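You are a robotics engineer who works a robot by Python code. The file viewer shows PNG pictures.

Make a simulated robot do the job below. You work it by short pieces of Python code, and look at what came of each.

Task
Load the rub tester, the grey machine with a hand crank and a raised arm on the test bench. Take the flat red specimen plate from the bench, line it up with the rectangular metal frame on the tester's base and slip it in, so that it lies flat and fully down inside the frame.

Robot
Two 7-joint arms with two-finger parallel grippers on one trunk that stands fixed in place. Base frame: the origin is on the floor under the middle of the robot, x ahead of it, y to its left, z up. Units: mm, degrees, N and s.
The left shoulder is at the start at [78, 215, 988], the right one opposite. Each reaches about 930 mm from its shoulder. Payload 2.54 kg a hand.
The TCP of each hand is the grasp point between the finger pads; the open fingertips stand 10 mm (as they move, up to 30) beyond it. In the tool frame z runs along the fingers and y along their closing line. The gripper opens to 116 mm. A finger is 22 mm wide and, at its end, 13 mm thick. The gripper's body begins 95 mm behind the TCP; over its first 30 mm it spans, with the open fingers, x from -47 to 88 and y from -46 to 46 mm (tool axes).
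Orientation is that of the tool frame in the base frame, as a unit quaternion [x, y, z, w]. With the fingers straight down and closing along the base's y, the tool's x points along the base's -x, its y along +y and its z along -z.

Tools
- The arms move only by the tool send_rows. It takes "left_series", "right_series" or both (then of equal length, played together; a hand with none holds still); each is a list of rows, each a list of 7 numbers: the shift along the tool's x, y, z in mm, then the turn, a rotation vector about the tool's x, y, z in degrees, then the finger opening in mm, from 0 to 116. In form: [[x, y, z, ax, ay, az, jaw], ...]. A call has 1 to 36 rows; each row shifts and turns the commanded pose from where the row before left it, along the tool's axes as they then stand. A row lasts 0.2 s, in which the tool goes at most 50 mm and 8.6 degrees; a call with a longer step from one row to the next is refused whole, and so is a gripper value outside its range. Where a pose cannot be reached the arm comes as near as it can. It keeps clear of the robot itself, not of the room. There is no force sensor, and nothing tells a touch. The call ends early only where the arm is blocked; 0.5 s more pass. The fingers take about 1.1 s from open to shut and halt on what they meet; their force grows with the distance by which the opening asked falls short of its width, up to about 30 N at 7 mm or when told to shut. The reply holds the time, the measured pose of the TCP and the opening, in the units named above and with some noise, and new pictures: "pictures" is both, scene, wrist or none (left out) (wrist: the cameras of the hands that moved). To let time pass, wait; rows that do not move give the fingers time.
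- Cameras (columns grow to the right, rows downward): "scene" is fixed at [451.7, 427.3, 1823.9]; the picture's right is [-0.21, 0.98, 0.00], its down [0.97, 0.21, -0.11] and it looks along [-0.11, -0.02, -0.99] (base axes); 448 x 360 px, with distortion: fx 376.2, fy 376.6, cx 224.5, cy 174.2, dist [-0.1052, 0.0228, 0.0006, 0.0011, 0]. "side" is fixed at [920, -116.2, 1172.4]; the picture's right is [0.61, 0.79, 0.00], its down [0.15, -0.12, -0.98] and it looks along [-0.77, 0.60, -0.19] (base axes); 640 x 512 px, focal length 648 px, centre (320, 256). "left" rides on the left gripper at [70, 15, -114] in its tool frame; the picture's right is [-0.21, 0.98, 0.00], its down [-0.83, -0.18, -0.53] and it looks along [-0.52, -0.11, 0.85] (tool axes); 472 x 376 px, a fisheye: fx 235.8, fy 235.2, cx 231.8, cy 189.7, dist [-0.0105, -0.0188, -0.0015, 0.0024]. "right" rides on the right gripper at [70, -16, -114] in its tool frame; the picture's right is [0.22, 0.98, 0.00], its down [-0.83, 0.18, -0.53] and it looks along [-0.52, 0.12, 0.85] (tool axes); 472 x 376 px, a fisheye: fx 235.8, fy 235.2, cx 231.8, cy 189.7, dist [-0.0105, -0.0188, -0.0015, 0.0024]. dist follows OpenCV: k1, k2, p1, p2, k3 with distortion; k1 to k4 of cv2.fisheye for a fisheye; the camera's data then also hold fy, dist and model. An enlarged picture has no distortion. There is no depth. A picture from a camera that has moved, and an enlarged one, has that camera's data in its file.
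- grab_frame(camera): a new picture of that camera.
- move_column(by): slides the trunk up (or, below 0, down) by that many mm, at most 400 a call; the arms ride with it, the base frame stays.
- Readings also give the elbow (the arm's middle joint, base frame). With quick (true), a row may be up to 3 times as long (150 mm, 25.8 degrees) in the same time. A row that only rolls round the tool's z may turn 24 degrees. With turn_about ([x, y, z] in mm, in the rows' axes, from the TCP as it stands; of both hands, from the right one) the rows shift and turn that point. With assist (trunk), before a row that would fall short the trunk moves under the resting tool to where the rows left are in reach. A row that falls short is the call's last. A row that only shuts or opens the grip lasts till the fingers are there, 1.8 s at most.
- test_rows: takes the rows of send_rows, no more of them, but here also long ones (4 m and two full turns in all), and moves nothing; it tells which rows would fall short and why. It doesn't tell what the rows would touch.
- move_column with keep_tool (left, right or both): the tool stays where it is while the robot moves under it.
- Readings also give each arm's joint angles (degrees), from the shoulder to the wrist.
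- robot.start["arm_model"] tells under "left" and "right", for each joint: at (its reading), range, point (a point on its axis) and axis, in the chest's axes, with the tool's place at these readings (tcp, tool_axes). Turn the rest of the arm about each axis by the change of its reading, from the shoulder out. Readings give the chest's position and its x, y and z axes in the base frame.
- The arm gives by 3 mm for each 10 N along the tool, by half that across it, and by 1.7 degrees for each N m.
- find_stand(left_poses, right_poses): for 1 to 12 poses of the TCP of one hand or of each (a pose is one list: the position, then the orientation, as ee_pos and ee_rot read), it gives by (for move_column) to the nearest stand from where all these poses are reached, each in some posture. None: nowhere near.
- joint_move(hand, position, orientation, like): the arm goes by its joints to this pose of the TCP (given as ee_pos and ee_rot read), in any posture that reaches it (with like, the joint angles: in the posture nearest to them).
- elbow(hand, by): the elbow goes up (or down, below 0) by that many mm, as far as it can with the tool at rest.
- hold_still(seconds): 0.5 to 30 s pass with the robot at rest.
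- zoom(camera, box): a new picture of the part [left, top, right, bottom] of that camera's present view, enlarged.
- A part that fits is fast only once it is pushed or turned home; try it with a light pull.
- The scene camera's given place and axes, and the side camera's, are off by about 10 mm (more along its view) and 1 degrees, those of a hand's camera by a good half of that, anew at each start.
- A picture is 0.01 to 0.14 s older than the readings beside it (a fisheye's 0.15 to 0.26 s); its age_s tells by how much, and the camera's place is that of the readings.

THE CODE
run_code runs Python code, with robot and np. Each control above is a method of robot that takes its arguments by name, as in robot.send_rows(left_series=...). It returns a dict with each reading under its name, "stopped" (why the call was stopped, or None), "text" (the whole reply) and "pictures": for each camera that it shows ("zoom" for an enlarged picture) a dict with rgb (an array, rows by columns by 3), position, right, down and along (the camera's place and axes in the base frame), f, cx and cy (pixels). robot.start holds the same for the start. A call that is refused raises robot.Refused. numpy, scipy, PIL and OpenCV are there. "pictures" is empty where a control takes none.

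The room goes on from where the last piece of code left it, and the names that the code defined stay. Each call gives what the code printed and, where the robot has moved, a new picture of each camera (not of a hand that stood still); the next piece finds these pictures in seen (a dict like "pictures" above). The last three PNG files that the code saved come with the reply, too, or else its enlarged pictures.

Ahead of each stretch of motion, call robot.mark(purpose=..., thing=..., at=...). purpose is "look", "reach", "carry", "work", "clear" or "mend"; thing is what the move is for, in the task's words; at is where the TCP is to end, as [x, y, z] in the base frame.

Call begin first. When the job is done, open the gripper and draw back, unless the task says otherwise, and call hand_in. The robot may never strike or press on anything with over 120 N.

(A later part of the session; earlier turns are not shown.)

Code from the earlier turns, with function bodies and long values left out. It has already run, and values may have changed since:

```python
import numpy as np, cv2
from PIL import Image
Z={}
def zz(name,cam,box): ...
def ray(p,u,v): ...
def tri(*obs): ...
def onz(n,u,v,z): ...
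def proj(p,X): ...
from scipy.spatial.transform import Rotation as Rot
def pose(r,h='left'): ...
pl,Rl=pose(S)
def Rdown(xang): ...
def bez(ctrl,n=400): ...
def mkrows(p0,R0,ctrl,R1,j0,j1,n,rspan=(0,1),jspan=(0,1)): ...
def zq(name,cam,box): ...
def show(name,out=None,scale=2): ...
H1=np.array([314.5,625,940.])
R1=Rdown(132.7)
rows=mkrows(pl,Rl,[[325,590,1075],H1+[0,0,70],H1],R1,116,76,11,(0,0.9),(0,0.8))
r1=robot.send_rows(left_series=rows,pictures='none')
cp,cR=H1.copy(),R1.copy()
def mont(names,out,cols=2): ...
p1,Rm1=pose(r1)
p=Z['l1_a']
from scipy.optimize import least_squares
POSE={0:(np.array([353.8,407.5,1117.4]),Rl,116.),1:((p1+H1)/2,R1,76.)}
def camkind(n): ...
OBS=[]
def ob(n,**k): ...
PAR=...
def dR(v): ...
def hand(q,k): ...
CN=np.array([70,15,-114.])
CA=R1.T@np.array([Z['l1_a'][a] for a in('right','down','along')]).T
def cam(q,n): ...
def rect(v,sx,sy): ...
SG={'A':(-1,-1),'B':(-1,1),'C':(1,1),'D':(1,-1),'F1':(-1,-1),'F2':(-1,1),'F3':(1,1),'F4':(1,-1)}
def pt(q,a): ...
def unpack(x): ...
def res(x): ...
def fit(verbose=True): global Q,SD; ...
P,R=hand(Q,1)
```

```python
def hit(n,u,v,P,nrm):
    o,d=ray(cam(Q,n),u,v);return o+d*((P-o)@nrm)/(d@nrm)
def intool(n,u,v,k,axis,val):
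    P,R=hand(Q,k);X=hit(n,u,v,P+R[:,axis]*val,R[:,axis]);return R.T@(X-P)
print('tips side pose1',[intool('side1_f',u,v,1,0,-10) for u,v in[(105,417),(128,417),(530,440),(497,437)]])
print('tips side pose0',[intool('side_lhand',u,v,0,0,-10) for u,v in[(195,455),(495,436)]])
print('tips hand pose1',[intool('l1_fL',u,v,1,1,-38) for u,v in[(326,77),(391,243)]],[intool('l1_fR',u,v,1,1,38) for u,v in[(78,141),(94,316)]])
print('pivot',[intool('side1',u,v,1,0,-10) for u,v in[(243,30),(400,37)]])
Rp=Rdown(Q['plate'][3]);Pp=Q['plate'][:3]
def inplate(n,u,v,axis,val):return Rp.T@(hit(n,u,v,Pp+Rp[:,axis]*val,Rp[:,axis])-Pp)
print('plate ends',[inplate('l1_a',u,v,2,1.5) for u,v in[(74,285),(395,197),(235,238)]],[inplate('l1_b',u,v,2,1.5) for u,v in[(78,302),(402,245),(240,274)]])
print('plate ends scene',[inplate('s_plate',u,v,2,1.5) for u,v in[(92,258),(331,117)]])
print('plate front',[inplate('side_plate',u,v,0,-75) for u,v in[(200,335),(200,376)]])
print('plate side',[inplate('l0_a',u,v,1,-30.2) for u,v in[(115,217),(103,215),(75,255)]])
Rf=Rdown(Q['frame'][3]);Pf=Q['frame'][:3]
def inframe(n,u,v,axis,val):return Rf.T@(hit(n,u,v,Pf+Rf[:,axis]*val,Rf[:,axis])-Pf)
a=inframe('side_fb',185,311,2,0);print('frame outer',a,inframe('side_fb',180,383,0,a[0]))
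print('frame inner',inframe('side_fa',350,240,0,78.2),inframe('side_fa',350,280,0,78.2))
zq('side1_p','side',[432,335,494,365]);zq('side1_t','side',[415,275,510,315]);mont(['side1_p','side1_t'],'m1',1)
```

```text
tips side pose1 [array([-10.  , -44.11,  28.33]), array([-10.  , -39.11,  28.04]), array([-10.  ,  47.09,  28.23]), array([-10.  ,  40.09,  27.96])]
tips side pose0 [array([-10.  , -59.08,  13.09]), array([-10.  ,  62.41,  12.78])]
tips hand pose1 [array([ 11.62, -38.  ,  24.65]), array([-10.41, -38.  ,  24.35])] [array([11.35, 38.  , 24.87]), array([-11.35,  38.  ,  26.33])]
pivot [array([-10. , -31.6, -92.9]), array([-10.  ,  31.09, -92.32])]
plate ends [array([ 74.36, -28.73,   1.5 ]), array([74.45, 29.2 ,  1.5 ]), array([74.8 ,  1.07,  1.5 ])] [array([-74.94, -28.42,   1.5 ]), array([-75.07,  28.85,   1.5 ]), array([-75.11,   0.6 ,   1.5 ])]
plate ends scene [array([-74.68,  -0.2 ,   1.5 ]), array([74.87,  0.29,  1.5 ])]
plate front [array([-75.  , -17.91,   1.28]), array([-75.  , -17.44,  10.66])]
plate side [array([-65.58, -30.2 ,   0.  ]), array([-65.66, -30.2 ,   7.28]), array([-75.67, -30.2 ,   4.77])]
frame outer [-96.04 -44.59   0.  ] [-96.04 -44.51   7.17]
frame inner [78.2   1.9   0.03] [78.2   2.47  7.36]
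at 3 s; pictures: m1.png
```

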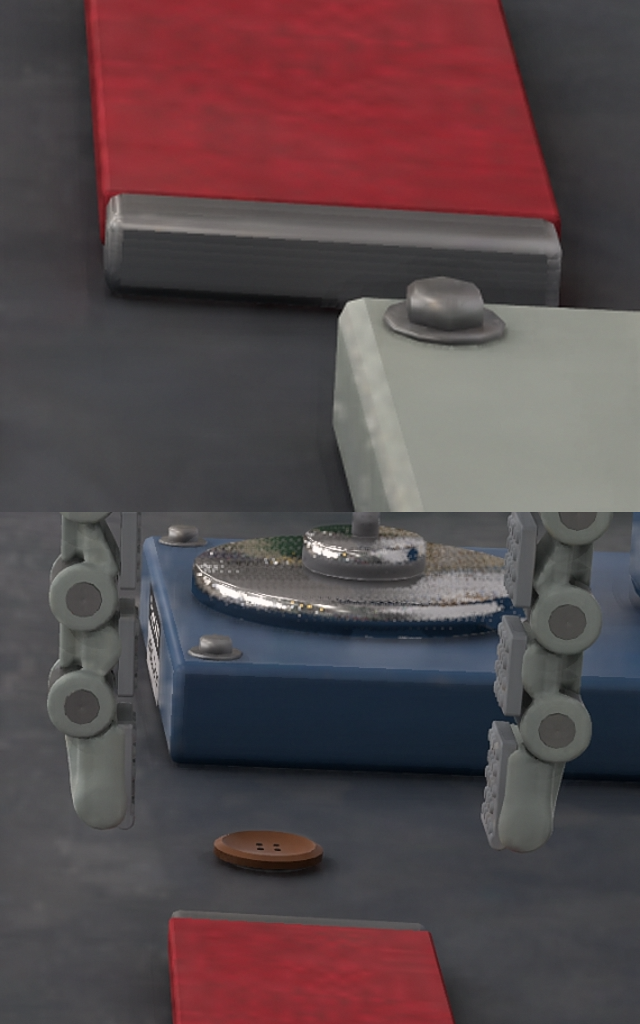

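```python
P,R=hand(Q,1)
goal=np.r_[Q['plate'][:2],869.3-6+31.0]
G=cp+(goal-P);RG=Rdown(132.9);print(goal,G)
rows=mkrows(cp,cR,[G+[0,0,25],G],RG,76,76,5,(0,0.6))
robot.mark(purpose='reach',thing='red specimen plate',at=G.tolist())
r2=robot.send_rows(left_series=rows,pictures='none');print(r2['text'])
cp,cR=G.copy(),RG.copy()
zq('side2','side',[412,270,512,360]);zq('l2_a','left',[150,0,290,90]);zq('l2_b','left',[200,190,300,270]);zq('l2_f','left',[140,120,330,220])
mont(['l2_a','l2_b'],'m1');show('side2',scale=2);show('l2_f',scale=2)
```

```text
[316.14 628.71 894.3 ] [316.46 628.55 894.55]
clock: 4.1
left_ee_pos: [313.7, 629.8, 894.5]
left_ee_rot: [0.401, 0.916, -0.002, 0.0]
left_width: 75.9
left_joint angles: [37.0, 120.5, -41.0, 94.6, 114.1, -88.3, -62.6]
left_elbow: [-10.7, 521.3, 1131.9]
right_ee_pos: [330.2, 48.5, 1070.9]
right_ee_rot: [0.001, 1.0, 0.001, 0.0]
right_width: 115.9
right_joint angles: [128.1, 13.5, -75.0, 98.3, -48.3, 104.5, -84.5]
right_elbow: [347.8, -278.8, 1207.4]
left joints allow a turn about the tool's z of: [110.0, -260.0]
trunk travel left (down, up): [-225.0, 64.0]
chest position: [48.5, -0.6, 989.8]
chest axes: [[1.0, 0.0, -0.0001], [0.0, 1.0, -0.0001], [0.0001, 0.0001, 1.0]]
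at 4 s; pictures: scene, left, side, m1.png, side2.png, l2_f.png
```

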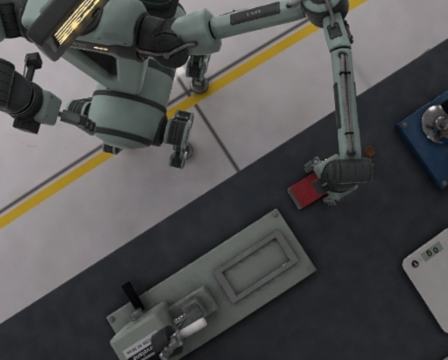

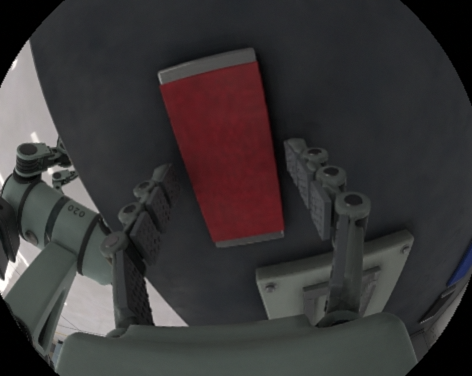

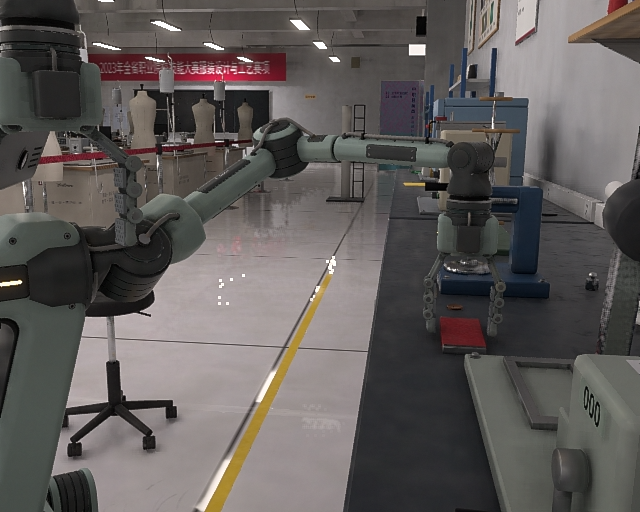

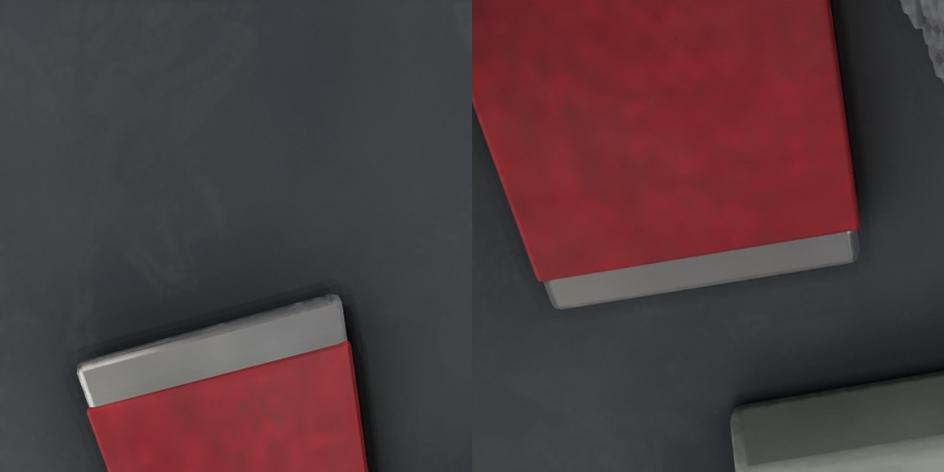

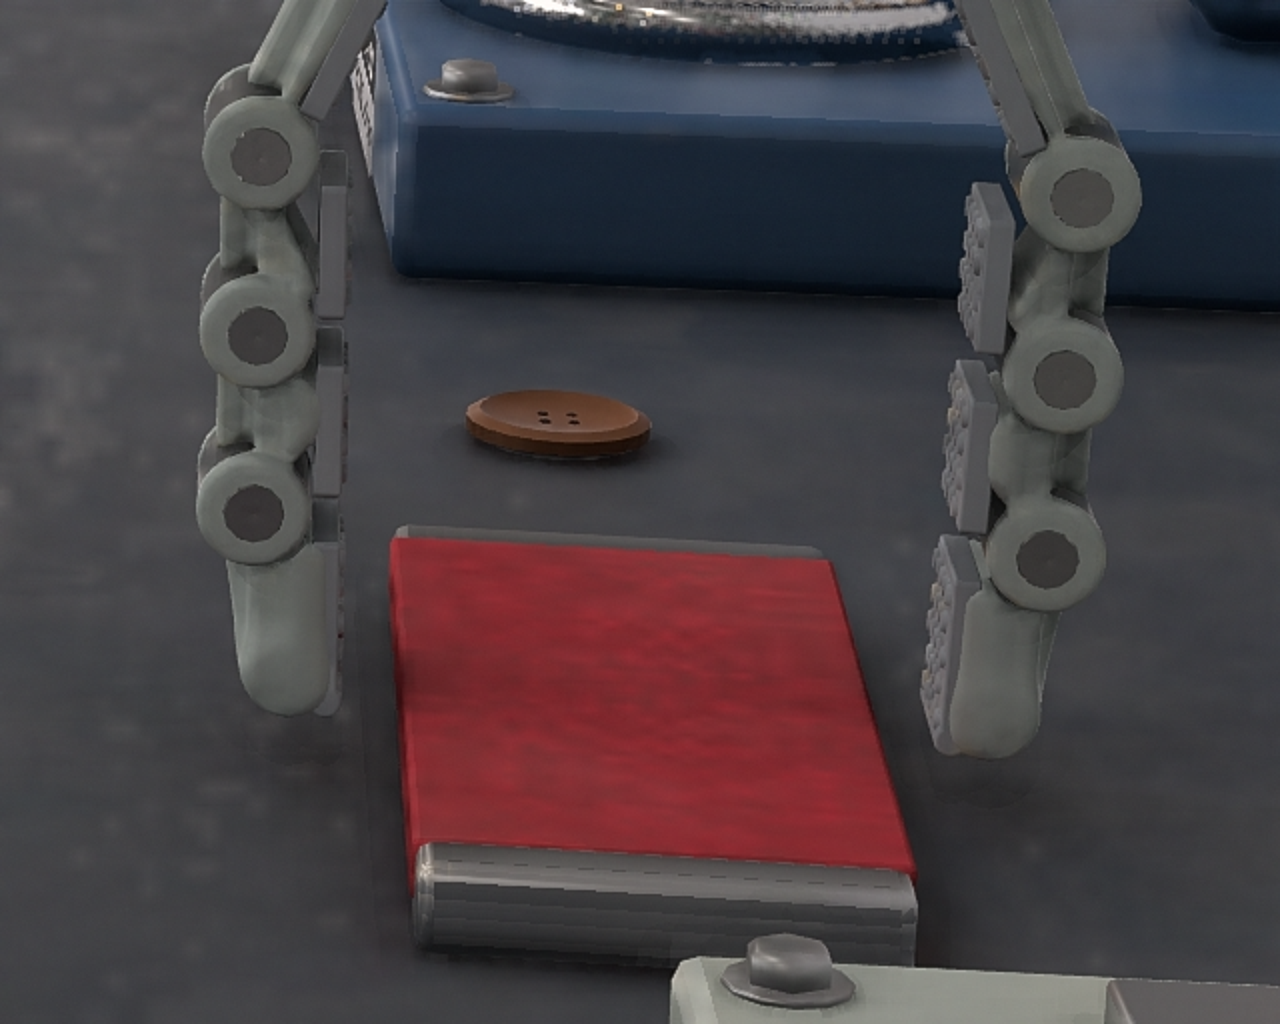

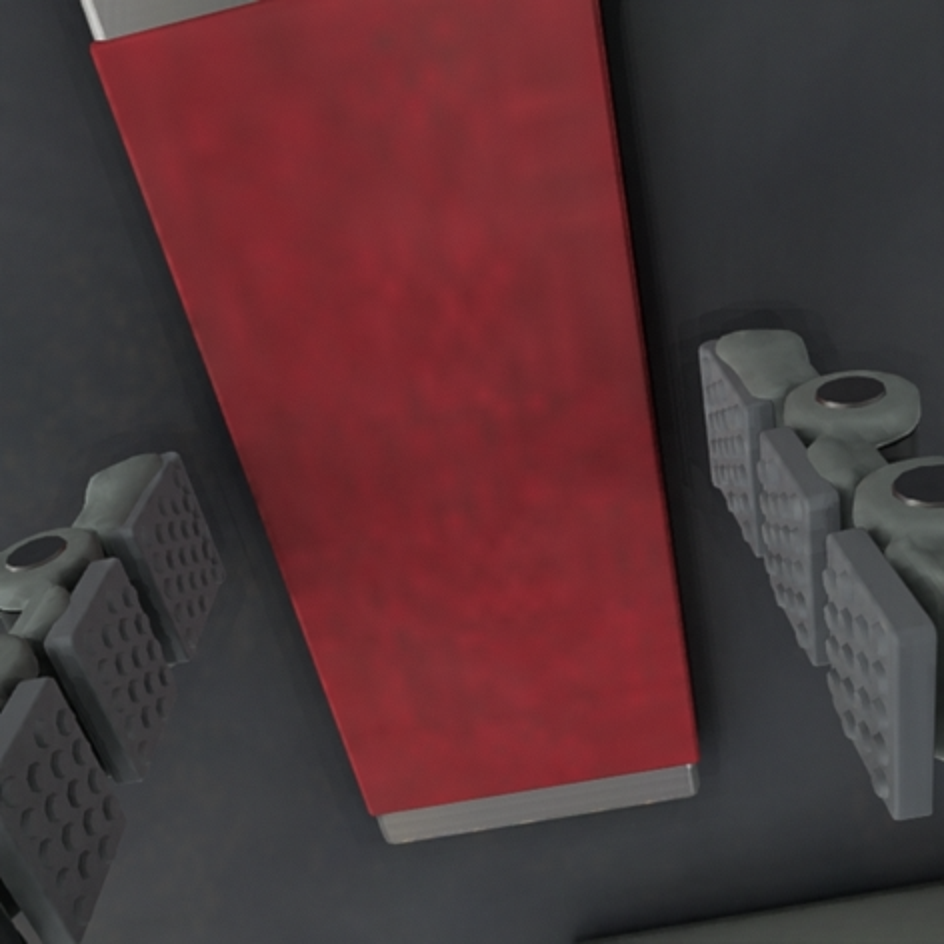

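```python
p2,Rm2=pose(r2)
POSE[2]=((p2+cp)/2,RG,76.);PAR['P2']=(np.zeros(6),[1,1,.7,.15,.15,.15])
_pt=pt
JM={2:1}
def pt(q,a):
    if a[0]=='J':
        k,j=int(a[1]),int(a[2])-1;sy=1 if a[3]=='p' else -1;sx=1 if a[4]=='p' else -1
        P,R=hand(q,k);J=q['J%d'%JM.get(k,k)];return P+R@[sx*q['jx'][0],sy*J[2*j],J[2*j+1]]
    return _pt(q,a)
ob('l2_a',D=(87,409),C=(350,341));ob('l2_b',A=(68,281),B=(386,229))
h=lambda u,v:((u+.5)/2-.5,(v+.5)/2-.5)
ob('side2',J21mm=h(261,156),J22mm=h(257,335),J23mm=h(253,512),J21pm=h(1083,198),J22pm=h(1064,379),J23pm=h(1047,558),btn=h(558,417),b1=h(789,982))
ob('l2_f',J23mp=h(36,552),J23pp=h(851,389))
fit()
P,R=hand(Q,2);print('plate in tool',R.T@(Q['plate'][:3]-P), np.degrees(np.arctan2(R[1,0],R[0,0])))
print('tips',[intool('side2',*h(u,v),2,0,-10) for u,v in[(285,715),(330,715),(990,757),(945,753)]])
```

```text
left [ 0.22  0.95 -1.77  0.21  0.16  0.04] +- [0.9  0.4  4.01 0.14 0.15 0.06]
side [ 2.89  3.37 -0.23 -0.15 -0.02 -0.66] +- [2.31 4.17 3.33 0.1  0.14 0.11]
scene [ 2.08 -3.27 11.3   0.32 -0.78 -0.5 ] +- [7.4  7.45 5.76 0.45 0.45 0.21]
P0 [-0.5  -0.41 -0.19 -0.    0.02 -0.02] +- [0.7  0.74 0.64 0.08 0.1  0.09]
P1 [ 0.45  0.43  0.14 -0.06  0.03  0.06] +- [0.6  0.62 0.46 0.11 0.09 0.1 ]
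plate [315.86 629.22 868.72 133.02 131.56  60.34] +- [0.76 0.8  4.12 0.14 0.57 0.31]
frame [546.62 516.77 884.74 134.91 156.56  66.66] +- [1.06 0.89 4.12 0.16 0.79 0.41]
b1 [414.52 538.08 877.47] +- [0.76 0.78 4.12]
b2 [525.33 648.75 877.16] +- [1.6  1.07 4.26]
btn [202.12 746.56 861.13] +- [1.33 1.5  4.2 ]
jx [13.25] +- [0.81]
J0 [ 72.26 -63.24  71.69 -39.06  70.97 -15.04] +- [0.36 4.02 0.37 4.03 0.42 4.05]
J1 [ 52.05 -47.88  51.37 -23.94  50.61   0.06] +- [0.26 4.03 0.24 4.04 0.23 4.05]
P2 [ 0.09 -0.08  0.1  -0.09 -0.01 -0.02] +- [0.62 0.64 0.52 0.16 0.13 0.13]
rms 0.922525982453377
side_plate C [0.2  3.38]
l1_fL J12mp [ 3.88 -0.66]
plate in tool [-0.34  0.62 25.91] 132.87890711427312
tips [array([-10.  , -45.17,  28.64]), array([-10.  , -39.33,  28.26]), array([-10.  ,  45.43,  28.44]), array([-10.  ,  39.72,  28.28])]
at 4 s; pictures: none, as the robot has not moved
```

```python
d=np.array([-0.3,0.5,0.6]);G2=cp+cR@d
robot.mark(purpose='reach',thing='red specimen plate',at=G2.tolist())
r3=robot.send_rows(left_series=[[*d.tolist(),0,0,0,68],[0,0,0,0,0,0,50]],pictures='none');print(r3['text'])
cp=G2
zq('side3','side',[412,270,512,360]);zq('l3_f','left',[140,40,330,260])
show('side3',scale=2);show('l3_f',scale=2)
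```

```text
clock: 5.2
left_ee_pos: [314.8, 629.5, 894.4]
left_ee_rot: [0.397, 0.918, -0.003, 0.001]
left_width: 60.0
left_joint angles: [36.7, 120.3, -40.8, 94.4, 114.1, -88.3, -62.1]
left_elbow: [-9.0, 525.3, 1132.6]
right_ee_pos: [330.1, 48.5, 1070.9]
right_ee_rot: [0.001, 1.0, 0.001, 0.0]
right_width: 115.9
right_joint angles: [128.1, 13.5, -75.0, 98.3, -48.3, 104.5, -84.5]
right_elbow: [347.8, -278.8, 1207.4]
left joints allow a turn about the tool's z of: [110.0, -260.0]
trunk travel left (down, up): [-225.0, 64.0]
chest position: [48.5, -0.6, 989.8]
chest axes: [[1.0, 0.0, 0.0], [0.0, 1.0, 0.0], [0.0, 0.0, 1.0]]
at 5 s; pictures: scene, left, side, side3.png, l3_f.png
```

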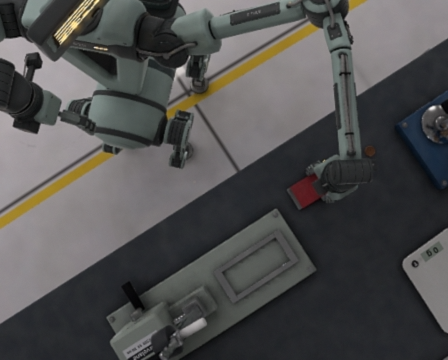

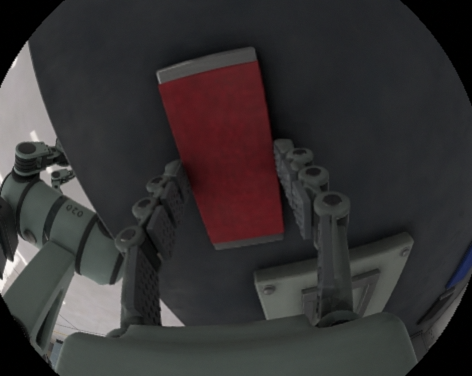

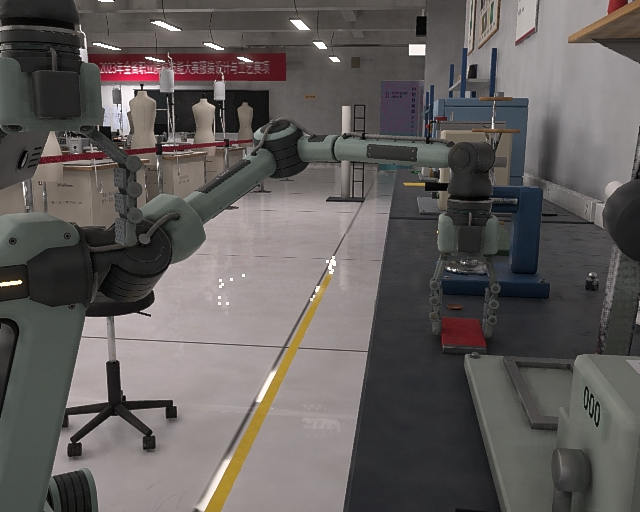

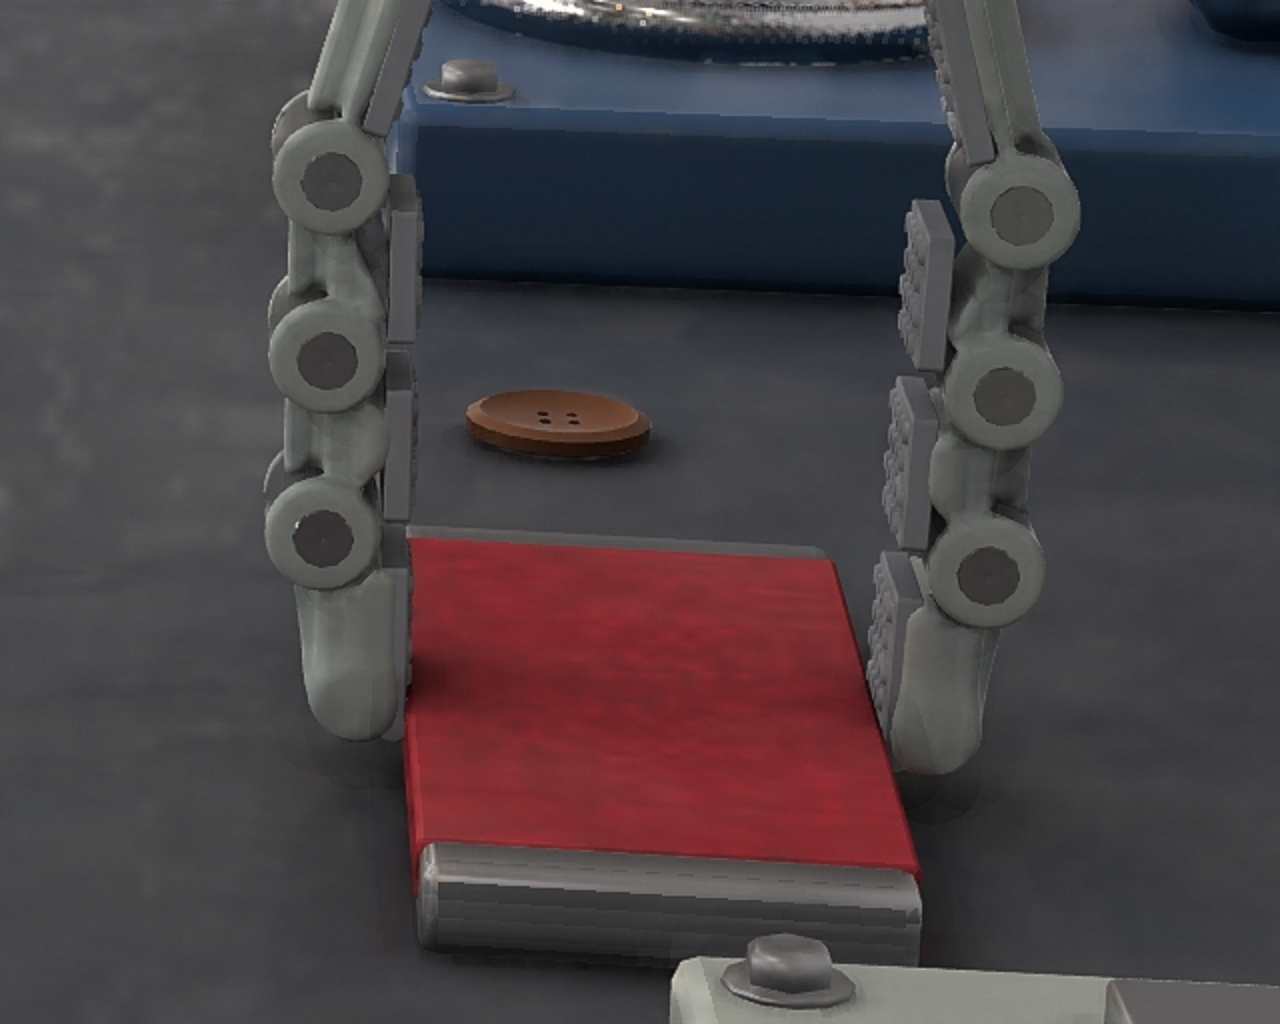

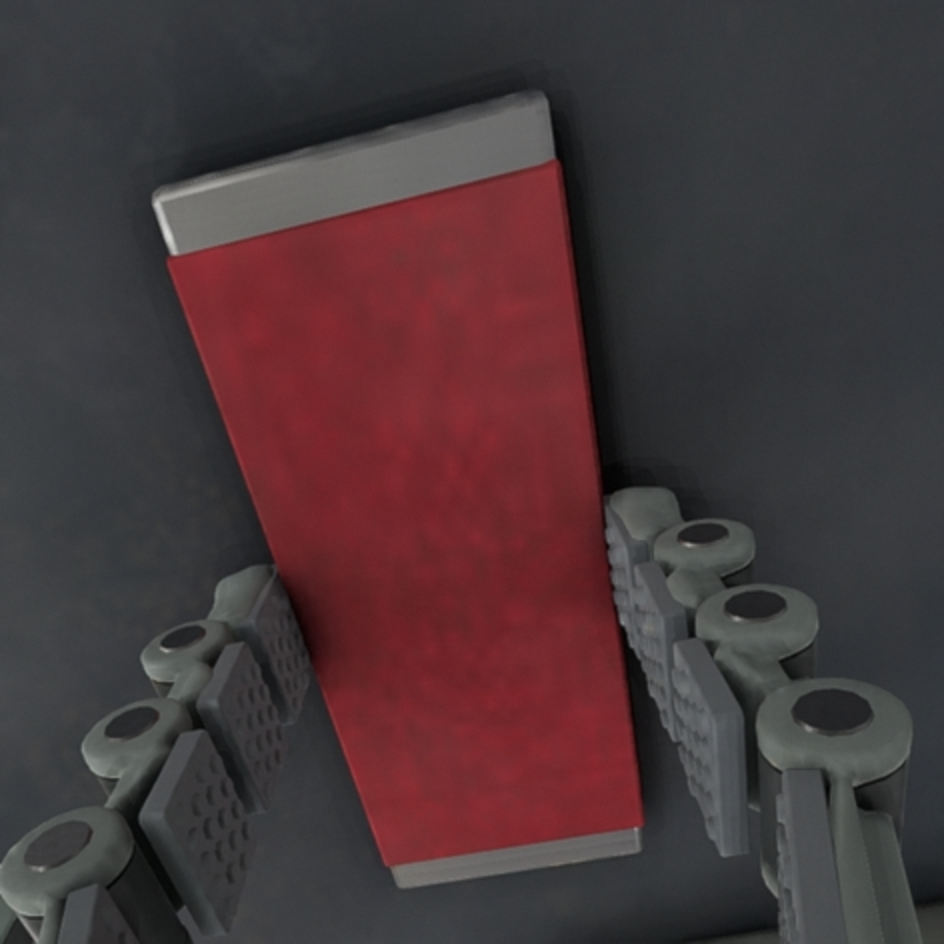

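```python
H2=np.array([547.0,516.5,936.]);R2=Rdown(134.9)
rows=mkrows(cp,cR,[cp+[0,0,75],cp+[0,0,85],H2+[0,0,40],H2+[0,0,35],H2],R2,50,50,14,(0.15,0.85))
p,R=cp.copy(),cR.copy()
for r in rows:
    p=p+R@r[:3];R=R@dR(r[3:6]);print(p,round(np.linalg.norm(r[:3]),1))
t=robot.test_rows(left_series=rows)['text'];print(t)
assert 'every row' in t
robot.mark(purpose='carry',thing='red specimen plate',at=H2.tolist())
r4=robot.send_rows(left_series=rows,pictures='none');print(r4['text'])
cp,cR=H2.copy(),R2.copy()
zq('side4','side',[480,300,620,440]);zq('l4_a','left',[140,30,290,120]);zq('l4_b','left',[195,190,315,280])
show('side4',scale=2);show('l4_a',scale=2);show('l4_b',scale=2)
```

```text
[317.03 628.67 897.97] 4.0
[317.23 628.57 909.8 ] 11.8
[319.77 627.33 928.61] 19.0
[332.72 621.02 948.92] 24.9
[357.46 608.95 961.3 ] 30.2
[387.3  594.4  967.65] 33.8
[419.18 578.84 970.67] 35.6
[451.18 563.23 971.48] 35.6
[481.57 548.41 970.46] 33.8
[508.72 535.17 967.59] 30.3
[530.92 524.34 962.1 ] 25.3
[544.7  517.62 951.45] 18.7
[546.97 516.51 940.01] 11.7
[547.  516.5 936. ] 4.0
every row is in reach
clock: 8.4
left_ee_pos: [544.7, 516.1, 936.2]
left_ee_rot: [0.383, 0.924, -0.001, -0.003]
left_width: 60.0
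left_joint angles: [-29.1, 130.9, 16.4, 70.7, 129.3, -86.0, -49.3]
left_elbow: [206.2, 478.1, 1185.6]
right_ee_pos: [330.2, 48.6, 1070.9]
right_ee_rot: [0.001, 1.0, 0.001, 0.0]
right_width: 115.9
right_joint angles: [128.2, 13.5, -75.0, 98.3, -48.3, 104.6, -84.5]
right_elbow: [347.9, -274.1, 1206.5]
left joints allow a turn about the tool's z of: [130.0, -230.0]
trunk travel left (down, up): [-225.0, 64.0]
chest position: [48.6, -0.5, 989.3]
chest axes: [[1.0, -0.0001, -0.0001], [0.0001, 1.0, -0.0001], [0.0001, 0.0001, 1.0]]
at 8 s; pictures: scene, left, side, side4.png, l4_a.png, l4_b.png
```

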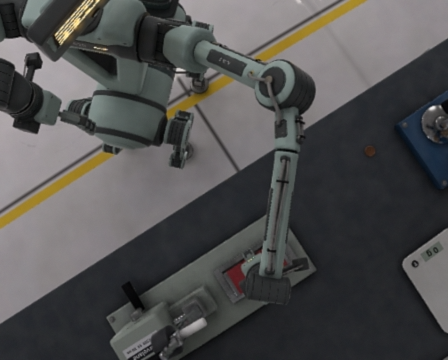

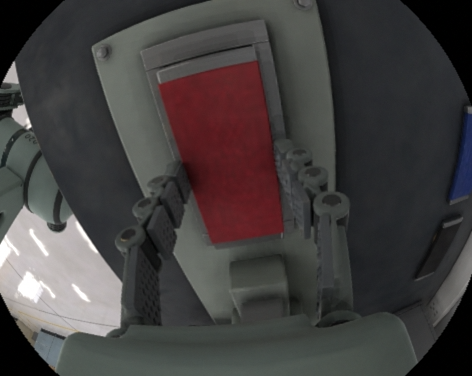

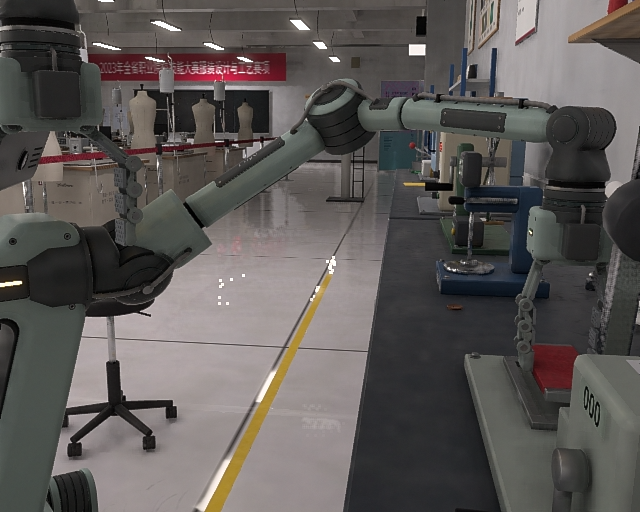

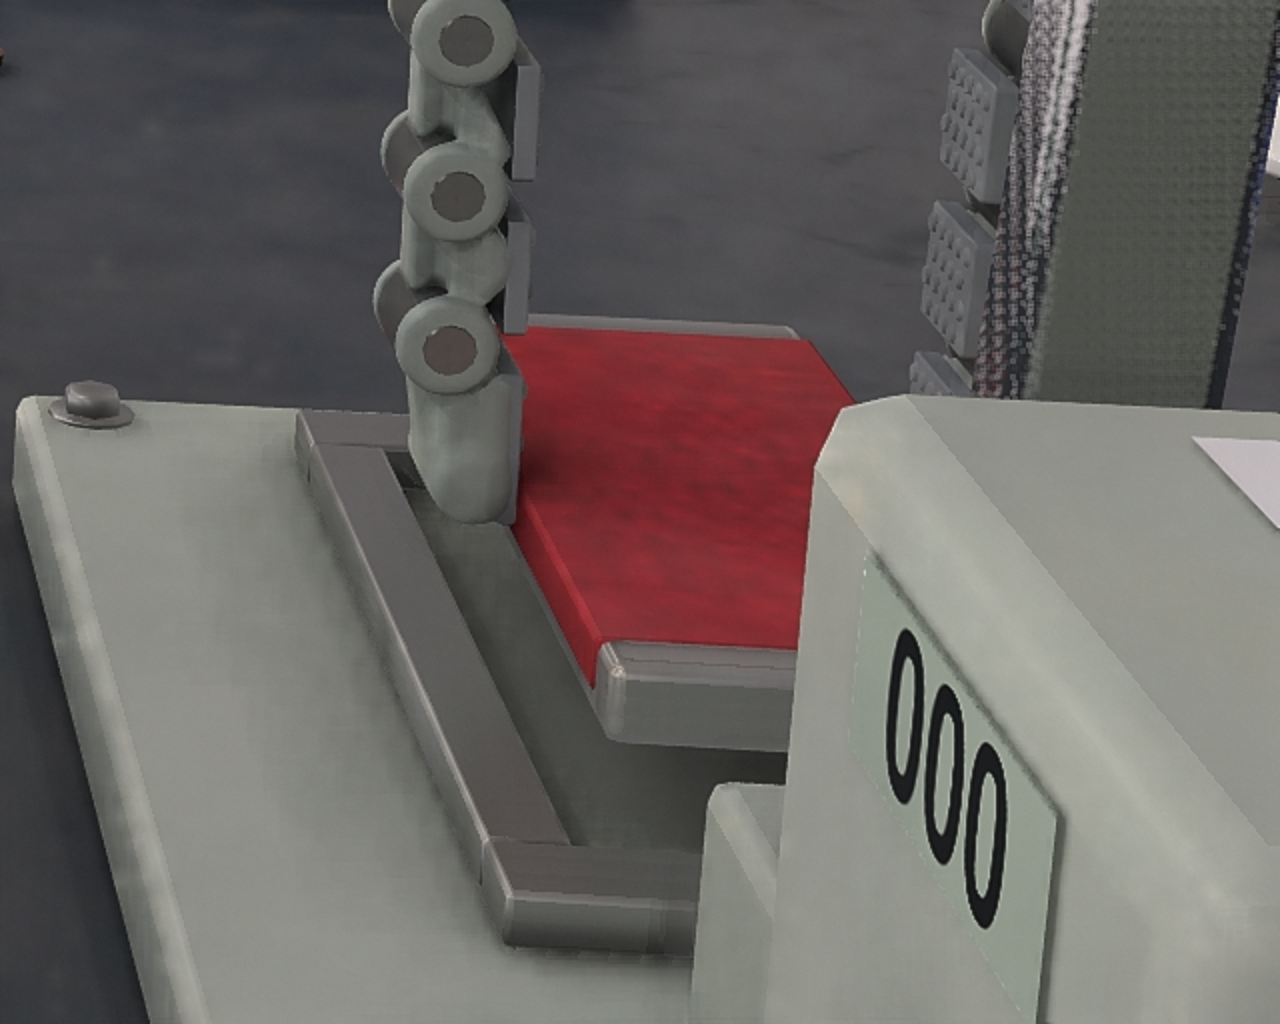

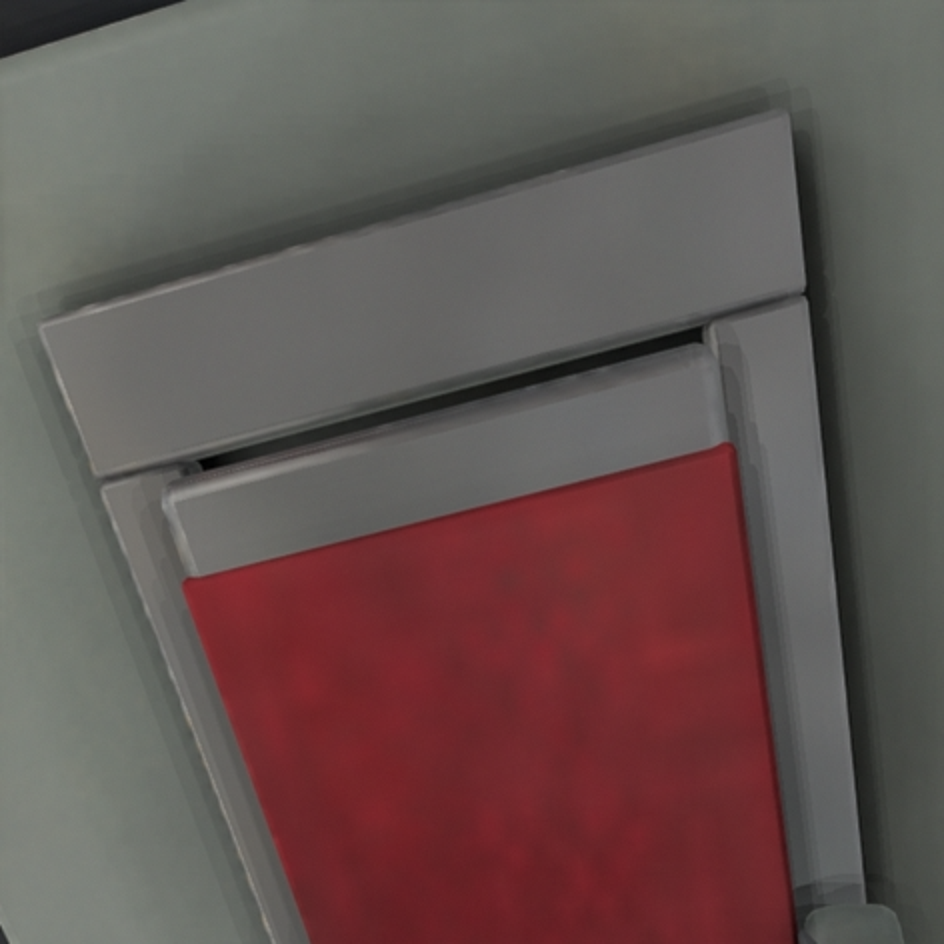

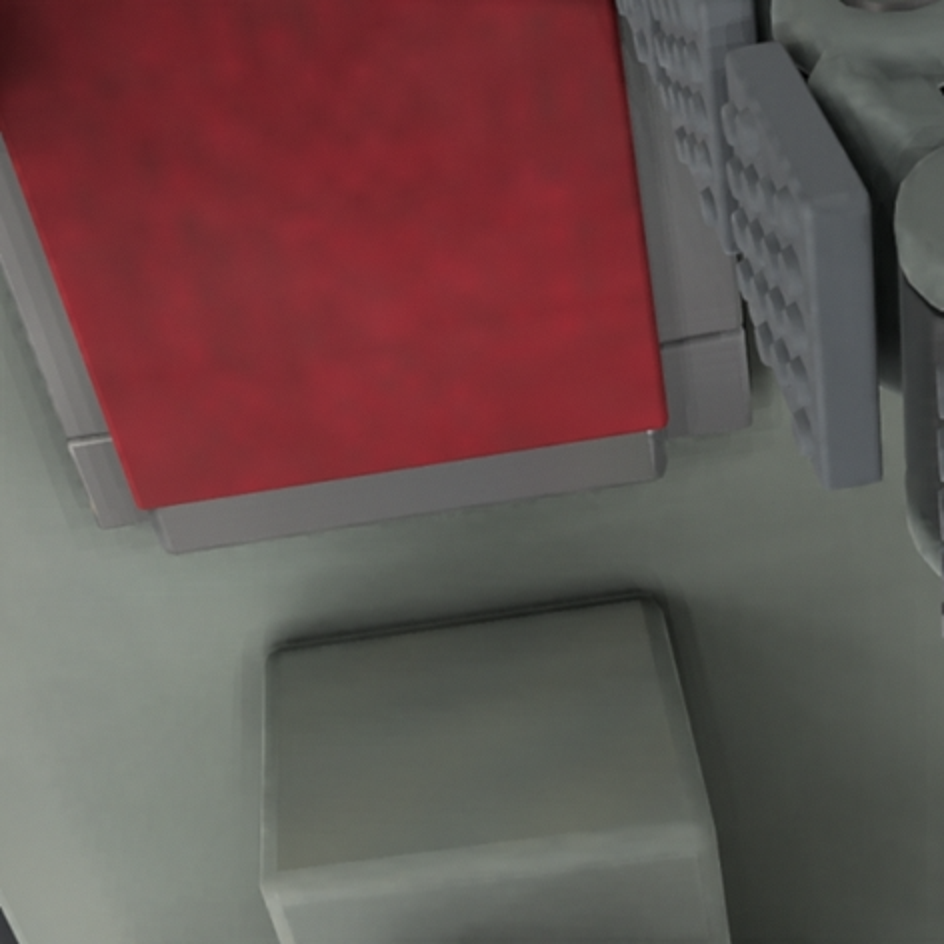

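```python
p4,Rm4=pose(r4)
POSE[4]=((p4+cp)/2,R2,60.);PAR['P4']=(np.zeros(6),[1,1,.7,.25,.25,.25])
PAR['held']=(np.array([0,0,25.3,0,0,0]),None);PAR['fo']=(np.array([90.,192]),None);PAR['J4']=(np.array([44,-45,43,-21,42.5,3.]),None)
_pt2=pt
def pt(q,a):
    if a[0] in 'GO':
        f=q['frame'].copy();f[5]=q['fo'][0]
        if a[0]=='O':f[4]=q['fo'][1]
        return rect(f,*SG['F'+a[1]])
    return _pt2(q,a)
ob('l4_a',F4=h(198,463),F3=h(705,324),G4=h(100,480),G3=h(806,293),O4=h(40,325),O3=h(788,111),H4D=h(184,580),H4C=h(733,444))
ob('l4_b',G1=h(68,439),G2=h(745,328),O1=h(101,528),O2=h(750,428),H4A=h(139,509),H4B=h(666,427))
ob('side4',H4A=h(604,641),H4C=h(808,341),F1=h(571,845),F4=h(384,449),G1=h(486,840),G4=h(313,446),O1=h(507,895),O4=h(300,409),J41mm=h(465,40),J42mm=h(457,194),J43mm=h(450,349),b1=h(92,411))
ob('side_fb',G1=(150,229),O1=(184,310));ob('l0_c',G1=(90,153),G2=(346,290),O1=(52,193),O2=(305,327));ob('l1_c',G4=(254,241))
fit()
P,R=hand(Q,4);Rf=Rdown(Q['frame'][3]);Pf=Q['frame'][:3]
hp=P+R@Q['held'][:3];hR=R@dR(Q['held'][3:])
print('plate top centre in frame axes',Rf.T@(hp-Pf),'rot',np.degrees(Rot.from_matrix(Rf.T@hR).as_rotvec()))
for a in 'ABCD':print(a,Rf.T@(pt(Q,'H4'+a)-Pf))
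X=intool('side4',*h(480,522),4,0,-10);print('tip',X,Rf.T@(P+R@X-Pf))
X=intool('side4',*h(700,747),4,0,-75);print('bottom',X,Rf.T@(P+R@X-Pf))
```

```text
left [-0.4   1.07 -1.84  0.33  0.08  0.03] +- [0.77 0.39 4.04 0.13 0.14 0.06]
side [ 1.27  3.07  1.22 -0.17  0.08 -0.56] +- [2.1  4.12 3.05 0.08 0.12 0.11]
scene [ 1.25 -2.69 13.09  0.39 -0.74 -0.43] +- [7.18 7.29 5.61 0.44 0.44 0.2 ]
P0 [-0.42 -0.43 -0.47 -0.02  0.09 -0.02] +- [0.65 0.7  0.7  0.09 0.12 0.08]
P1 [ 0.22  0.23 -0.07 -0.17  0.    0.01] +- [0.53 0.55 0.46 0.18 0.09 0.08]
plate [315.72 628.77 868.57 132.95 131.56  60.32] +- [0.71 0.71 4.12 0.13 0.5  0.28]
frame [545.96 516.1  884.41 134.86 155.92  66.49] +- [0.86 0.79 4.12 0.13 0.7  0.34]
b1 [414.04 537.63 877.36] +- [0.67 0.71 4.12]
b2 [524.92 648.   876.78] +- [1.51 0.95 4.26]
btn [201.91 746.71 860.7 ] +- [1.27 1.42 4.19]
jx [12.8] +- [0.75]
J0 [ 72.23 -63.23  71.69 -39.05  70.99 -15.04] +- [0.36 4.05 0.37 4.06 0.43 4.08]
J1 [ 52.08 -47.74  51.41 -23.79  50.66   0.26] +- [0.27 4.06 0.25 4.07 0.23 4.08]
P2 [-0.18 -0.29 -0.1  -0.14  0.01 -0.04] +- [0.55 0.59 0.51 0.19 0.14 0.13]
P4 [0.6  0.68 1.28 0.18 0.39 0.14] +- [0.87 0.73 0.71 0.25 0.3  0.13]
held [-0.42 -0.06 25.72 -0.51 -0.67  0.18] +- [0.64 0.23 4.1  0.84 0.44 0.19]
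fo [ 89.19 189.56] +- [0.4 0.9]
J4 [ 43.97 -43.87  43.36 -20.14  42.59   4.07] +- [0.75 4.13 0.67 4.14 0.61 4.16]
rms 1.221063867141982
l0_a A [1.4  2.72]
side_plate C [0.07 2.97]
l1_fL J12mp [ 4.13 -0.9 ]
l2_b A [-1.79  3.13]
l2_b B [1.9  3.14]
l4_a F4 [-7.3  -0.87]
l4_a F3 [ 2.9  -1.21]
side4 H4A [-2.97 -6.77]
plate top centre in frame axes [  0.04   0.84 -27.25] rot [-0.36 -0.27 -0.  ]
A [-65.74 -29.32 -27.37]
B [-65.74  31.   -27.74]
C [ 65.82  31.   -27.14]
D [ 65.82 -29.32 -26.76]
tip [-10.   -35.62  32.21] [ -9.61 -34.7  -20.78]
bottom [-75.   -17.65  38.18] [-74.51 -16.54 -14.3 ]
at 8 s; pictures: none, as the robot has not moved
```

```python
G3=cp+Rf@np.array([0,-0.8,20.0])
rows=mkrows(cp,cR,[G3+[0,0,12],G3],cR,50,50,5)
robot.mark(purpose='carry',thing='red specimen plate',at=G3.tolist())
r5=robot.send_rows(left_series=rows,pictures='none');print(r5['text'])
cp=G3.copy()
zq('side5','side',[495,345,595,440]);zq('l5_a','left',[130,20,300,120]);zq('l5_b','left',[195,190,315,280])
show('side5',scale=2);show('l5_a',scale=2);show('l5_b',scale=2)
```

```text
clock: 9.6
left_ee_pos: [543.5, 515.6, 915.5]
left_ee_rot: [0.382, 0.924, 0.001, -0.003]
left_width: 60.0
left_joint angles: [-29.4, 130.4, 15.1, 72.9, 129.2, -83.2, -48.6]
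left_elbow: [205.8, 477.7, 1179.4]
right_ee_pos: [330.1, 48.5, 1070.9]
right_ee_rot: [0.001, 1.0, 0.001, 0.0]
right_width: 115.9
right_joint angles: [128.2, 13.5, -75.0, 98.2, -48.3, 104.6, -84.5]
right_elbow: [347.9, -274.1, 1206.5]
left joints allow a turn about the tool's z of: [130.0, -230.0]
trunk travel left (down, up): [-225.0, 64.0]
chest position: [49.0, -0.3, 989.2]
chest axes: [[1.0, 0.0, 0.0], [0.0, 1.0, 0.0], [0.0, 0.0, 1.0]]
at 10 s; pictures: scene, left, side, side5.png, l5_a.png, l5_b.png
```

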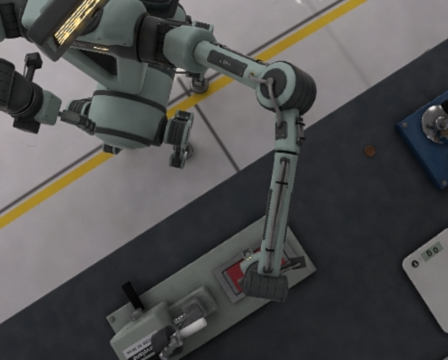

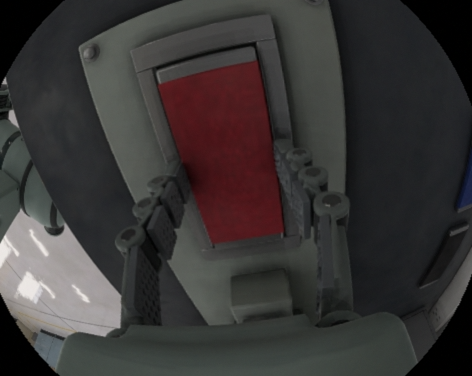

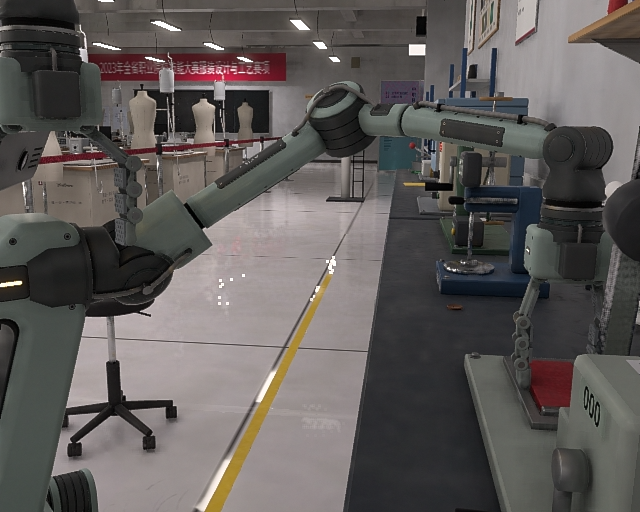

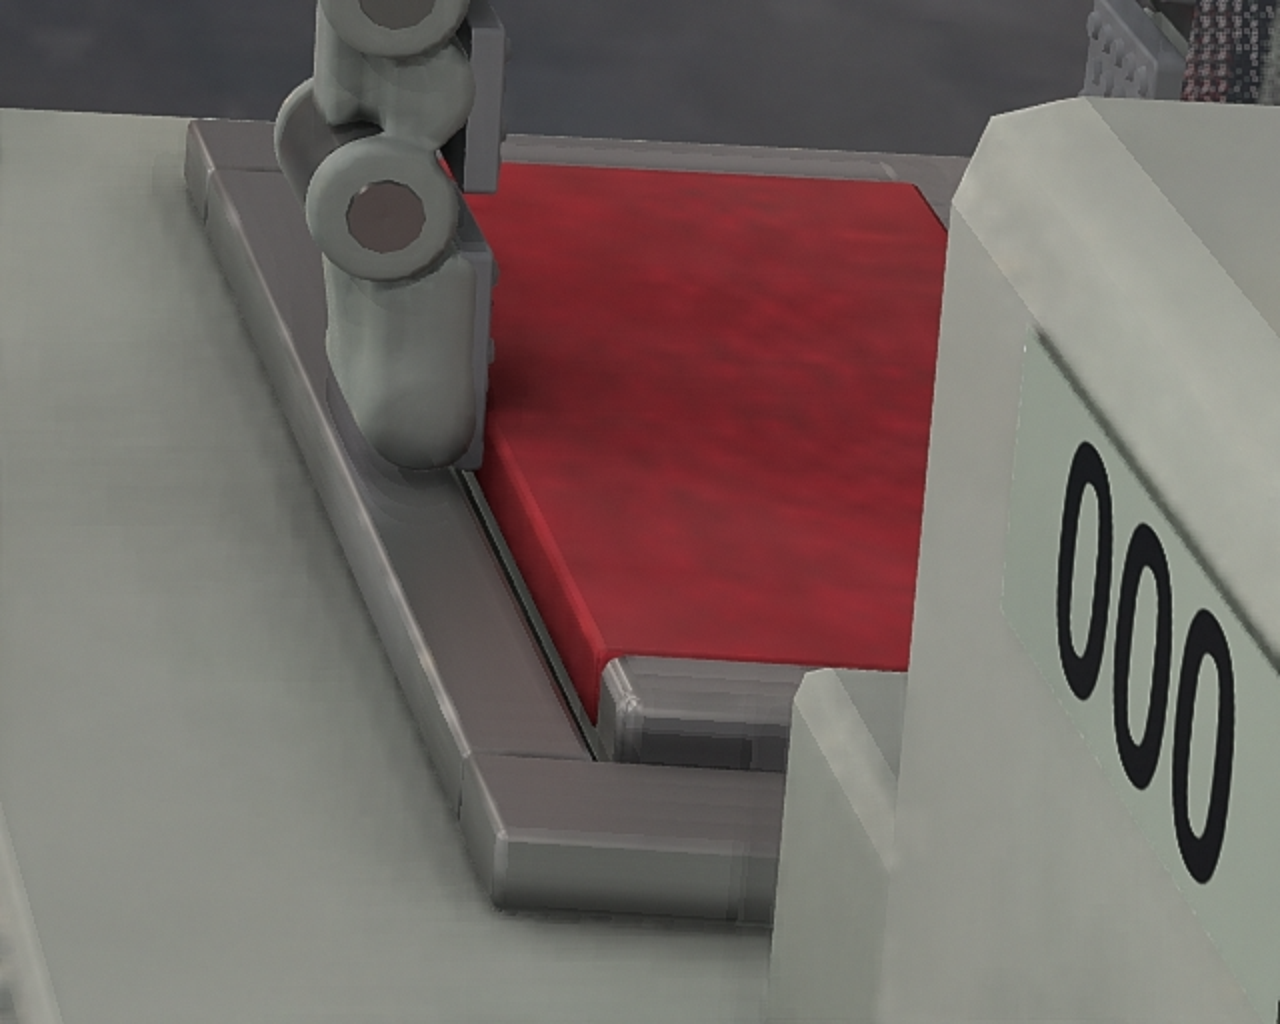

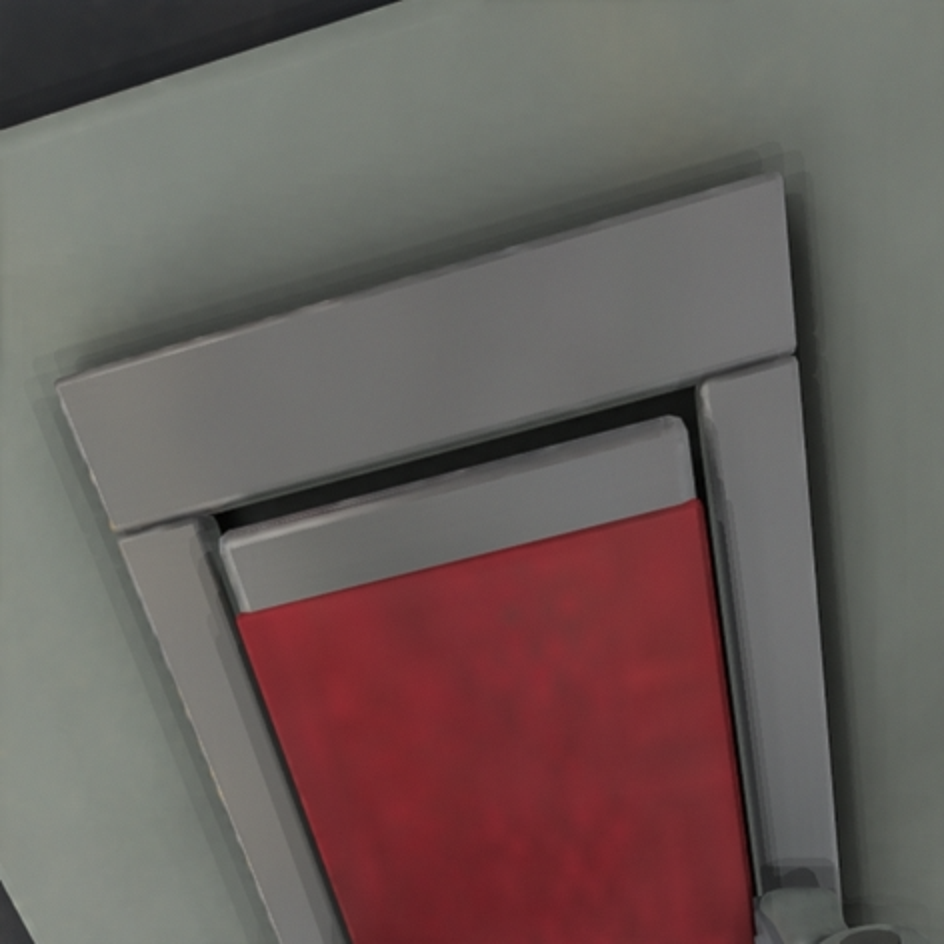

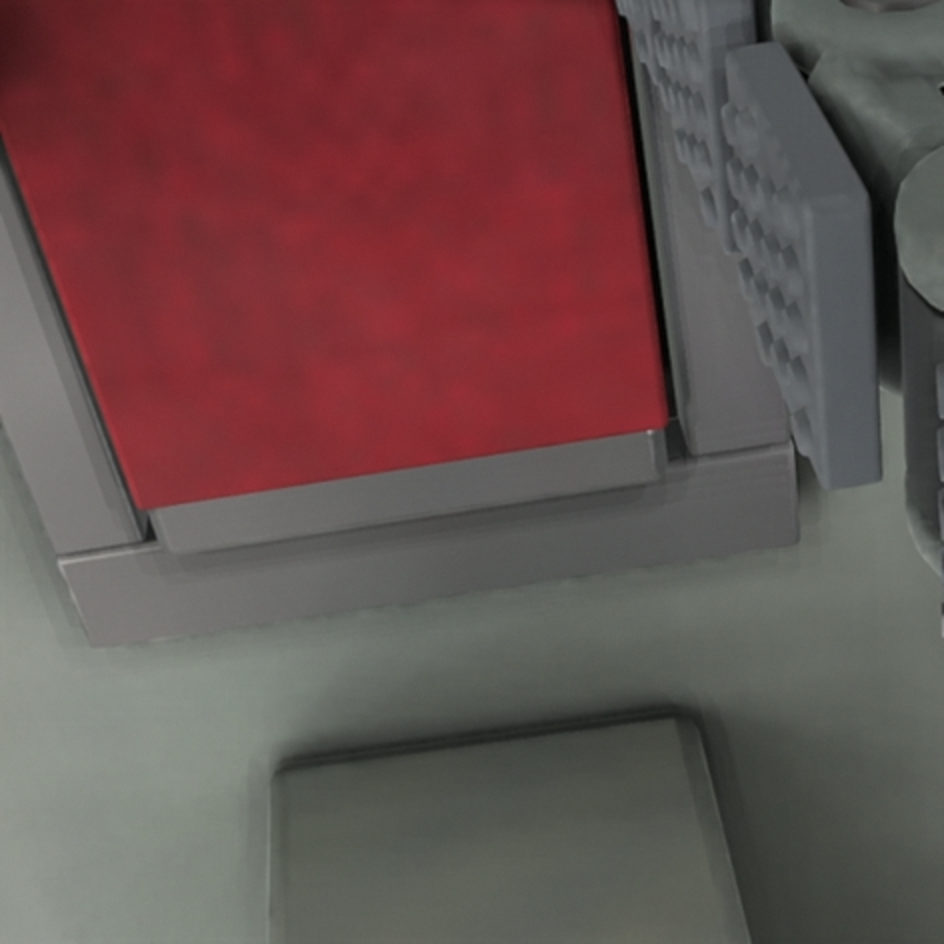

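```python
E=np.array([505,535,1020.])
rows=[[0,0,0,0,0,0,62],[0,0,0,0,0,0,76]]+mkrows(cp,cR,[cp+[0,0,70],E],cR,76,100,7)
t=robot.test_rows(left_series=rows)['text'];assert 'every row' in t,t
robot.mark(purpose='clear',thing='red specimen plate',at=E.tolist())
r6=robot.send_rows(left_series=rows,pictures='none');print(r6['text'])
cp=E.copy()
zq('side6','side',[495,345,595,440]);zq('l6_a','left',[185,90,320,250])
show('side6',scale=2);show('l6_a',scale=2)
```

```text
clock: 12.2
left_ee_pos: [502.6, 535.3, 1021.5]
left_ee_rot: [0.383, 0.924, 0.0, 0.001]
left_width: 100.4
left_joint angles: [-18.4, 131.2, 14.1, 67.9, 129.3, -96.4, -52.8]
left_elbow: [170.1, 476.0, 1204.9]
right_ee_pos: [330.2, 48.5, 1070.8]
right_ee_rot: [0.001, 1.0, 0.001, 0.0]
right_width: 115.9
right_joint angles: [128.2, 13.5, -75.0, 98.2, -48.3, 104.6, -84.5]
right_elbow: [347.9, -274.1, 1206.5]
left joints allow a turn about the tool's z of: [120.0, -230.0]
trunk travel left (down, up): [-225.0, 64.0]
chest position: [49.1, -0.3, 989.0]
chest axes: [[1.0, 0.0, -0.0001], [0.0, 1.0, 0.0], [0.0001, 0.0, 1.0]]
at 12 s; pictures: scene, left, side, side6.png, l6_a.png
```

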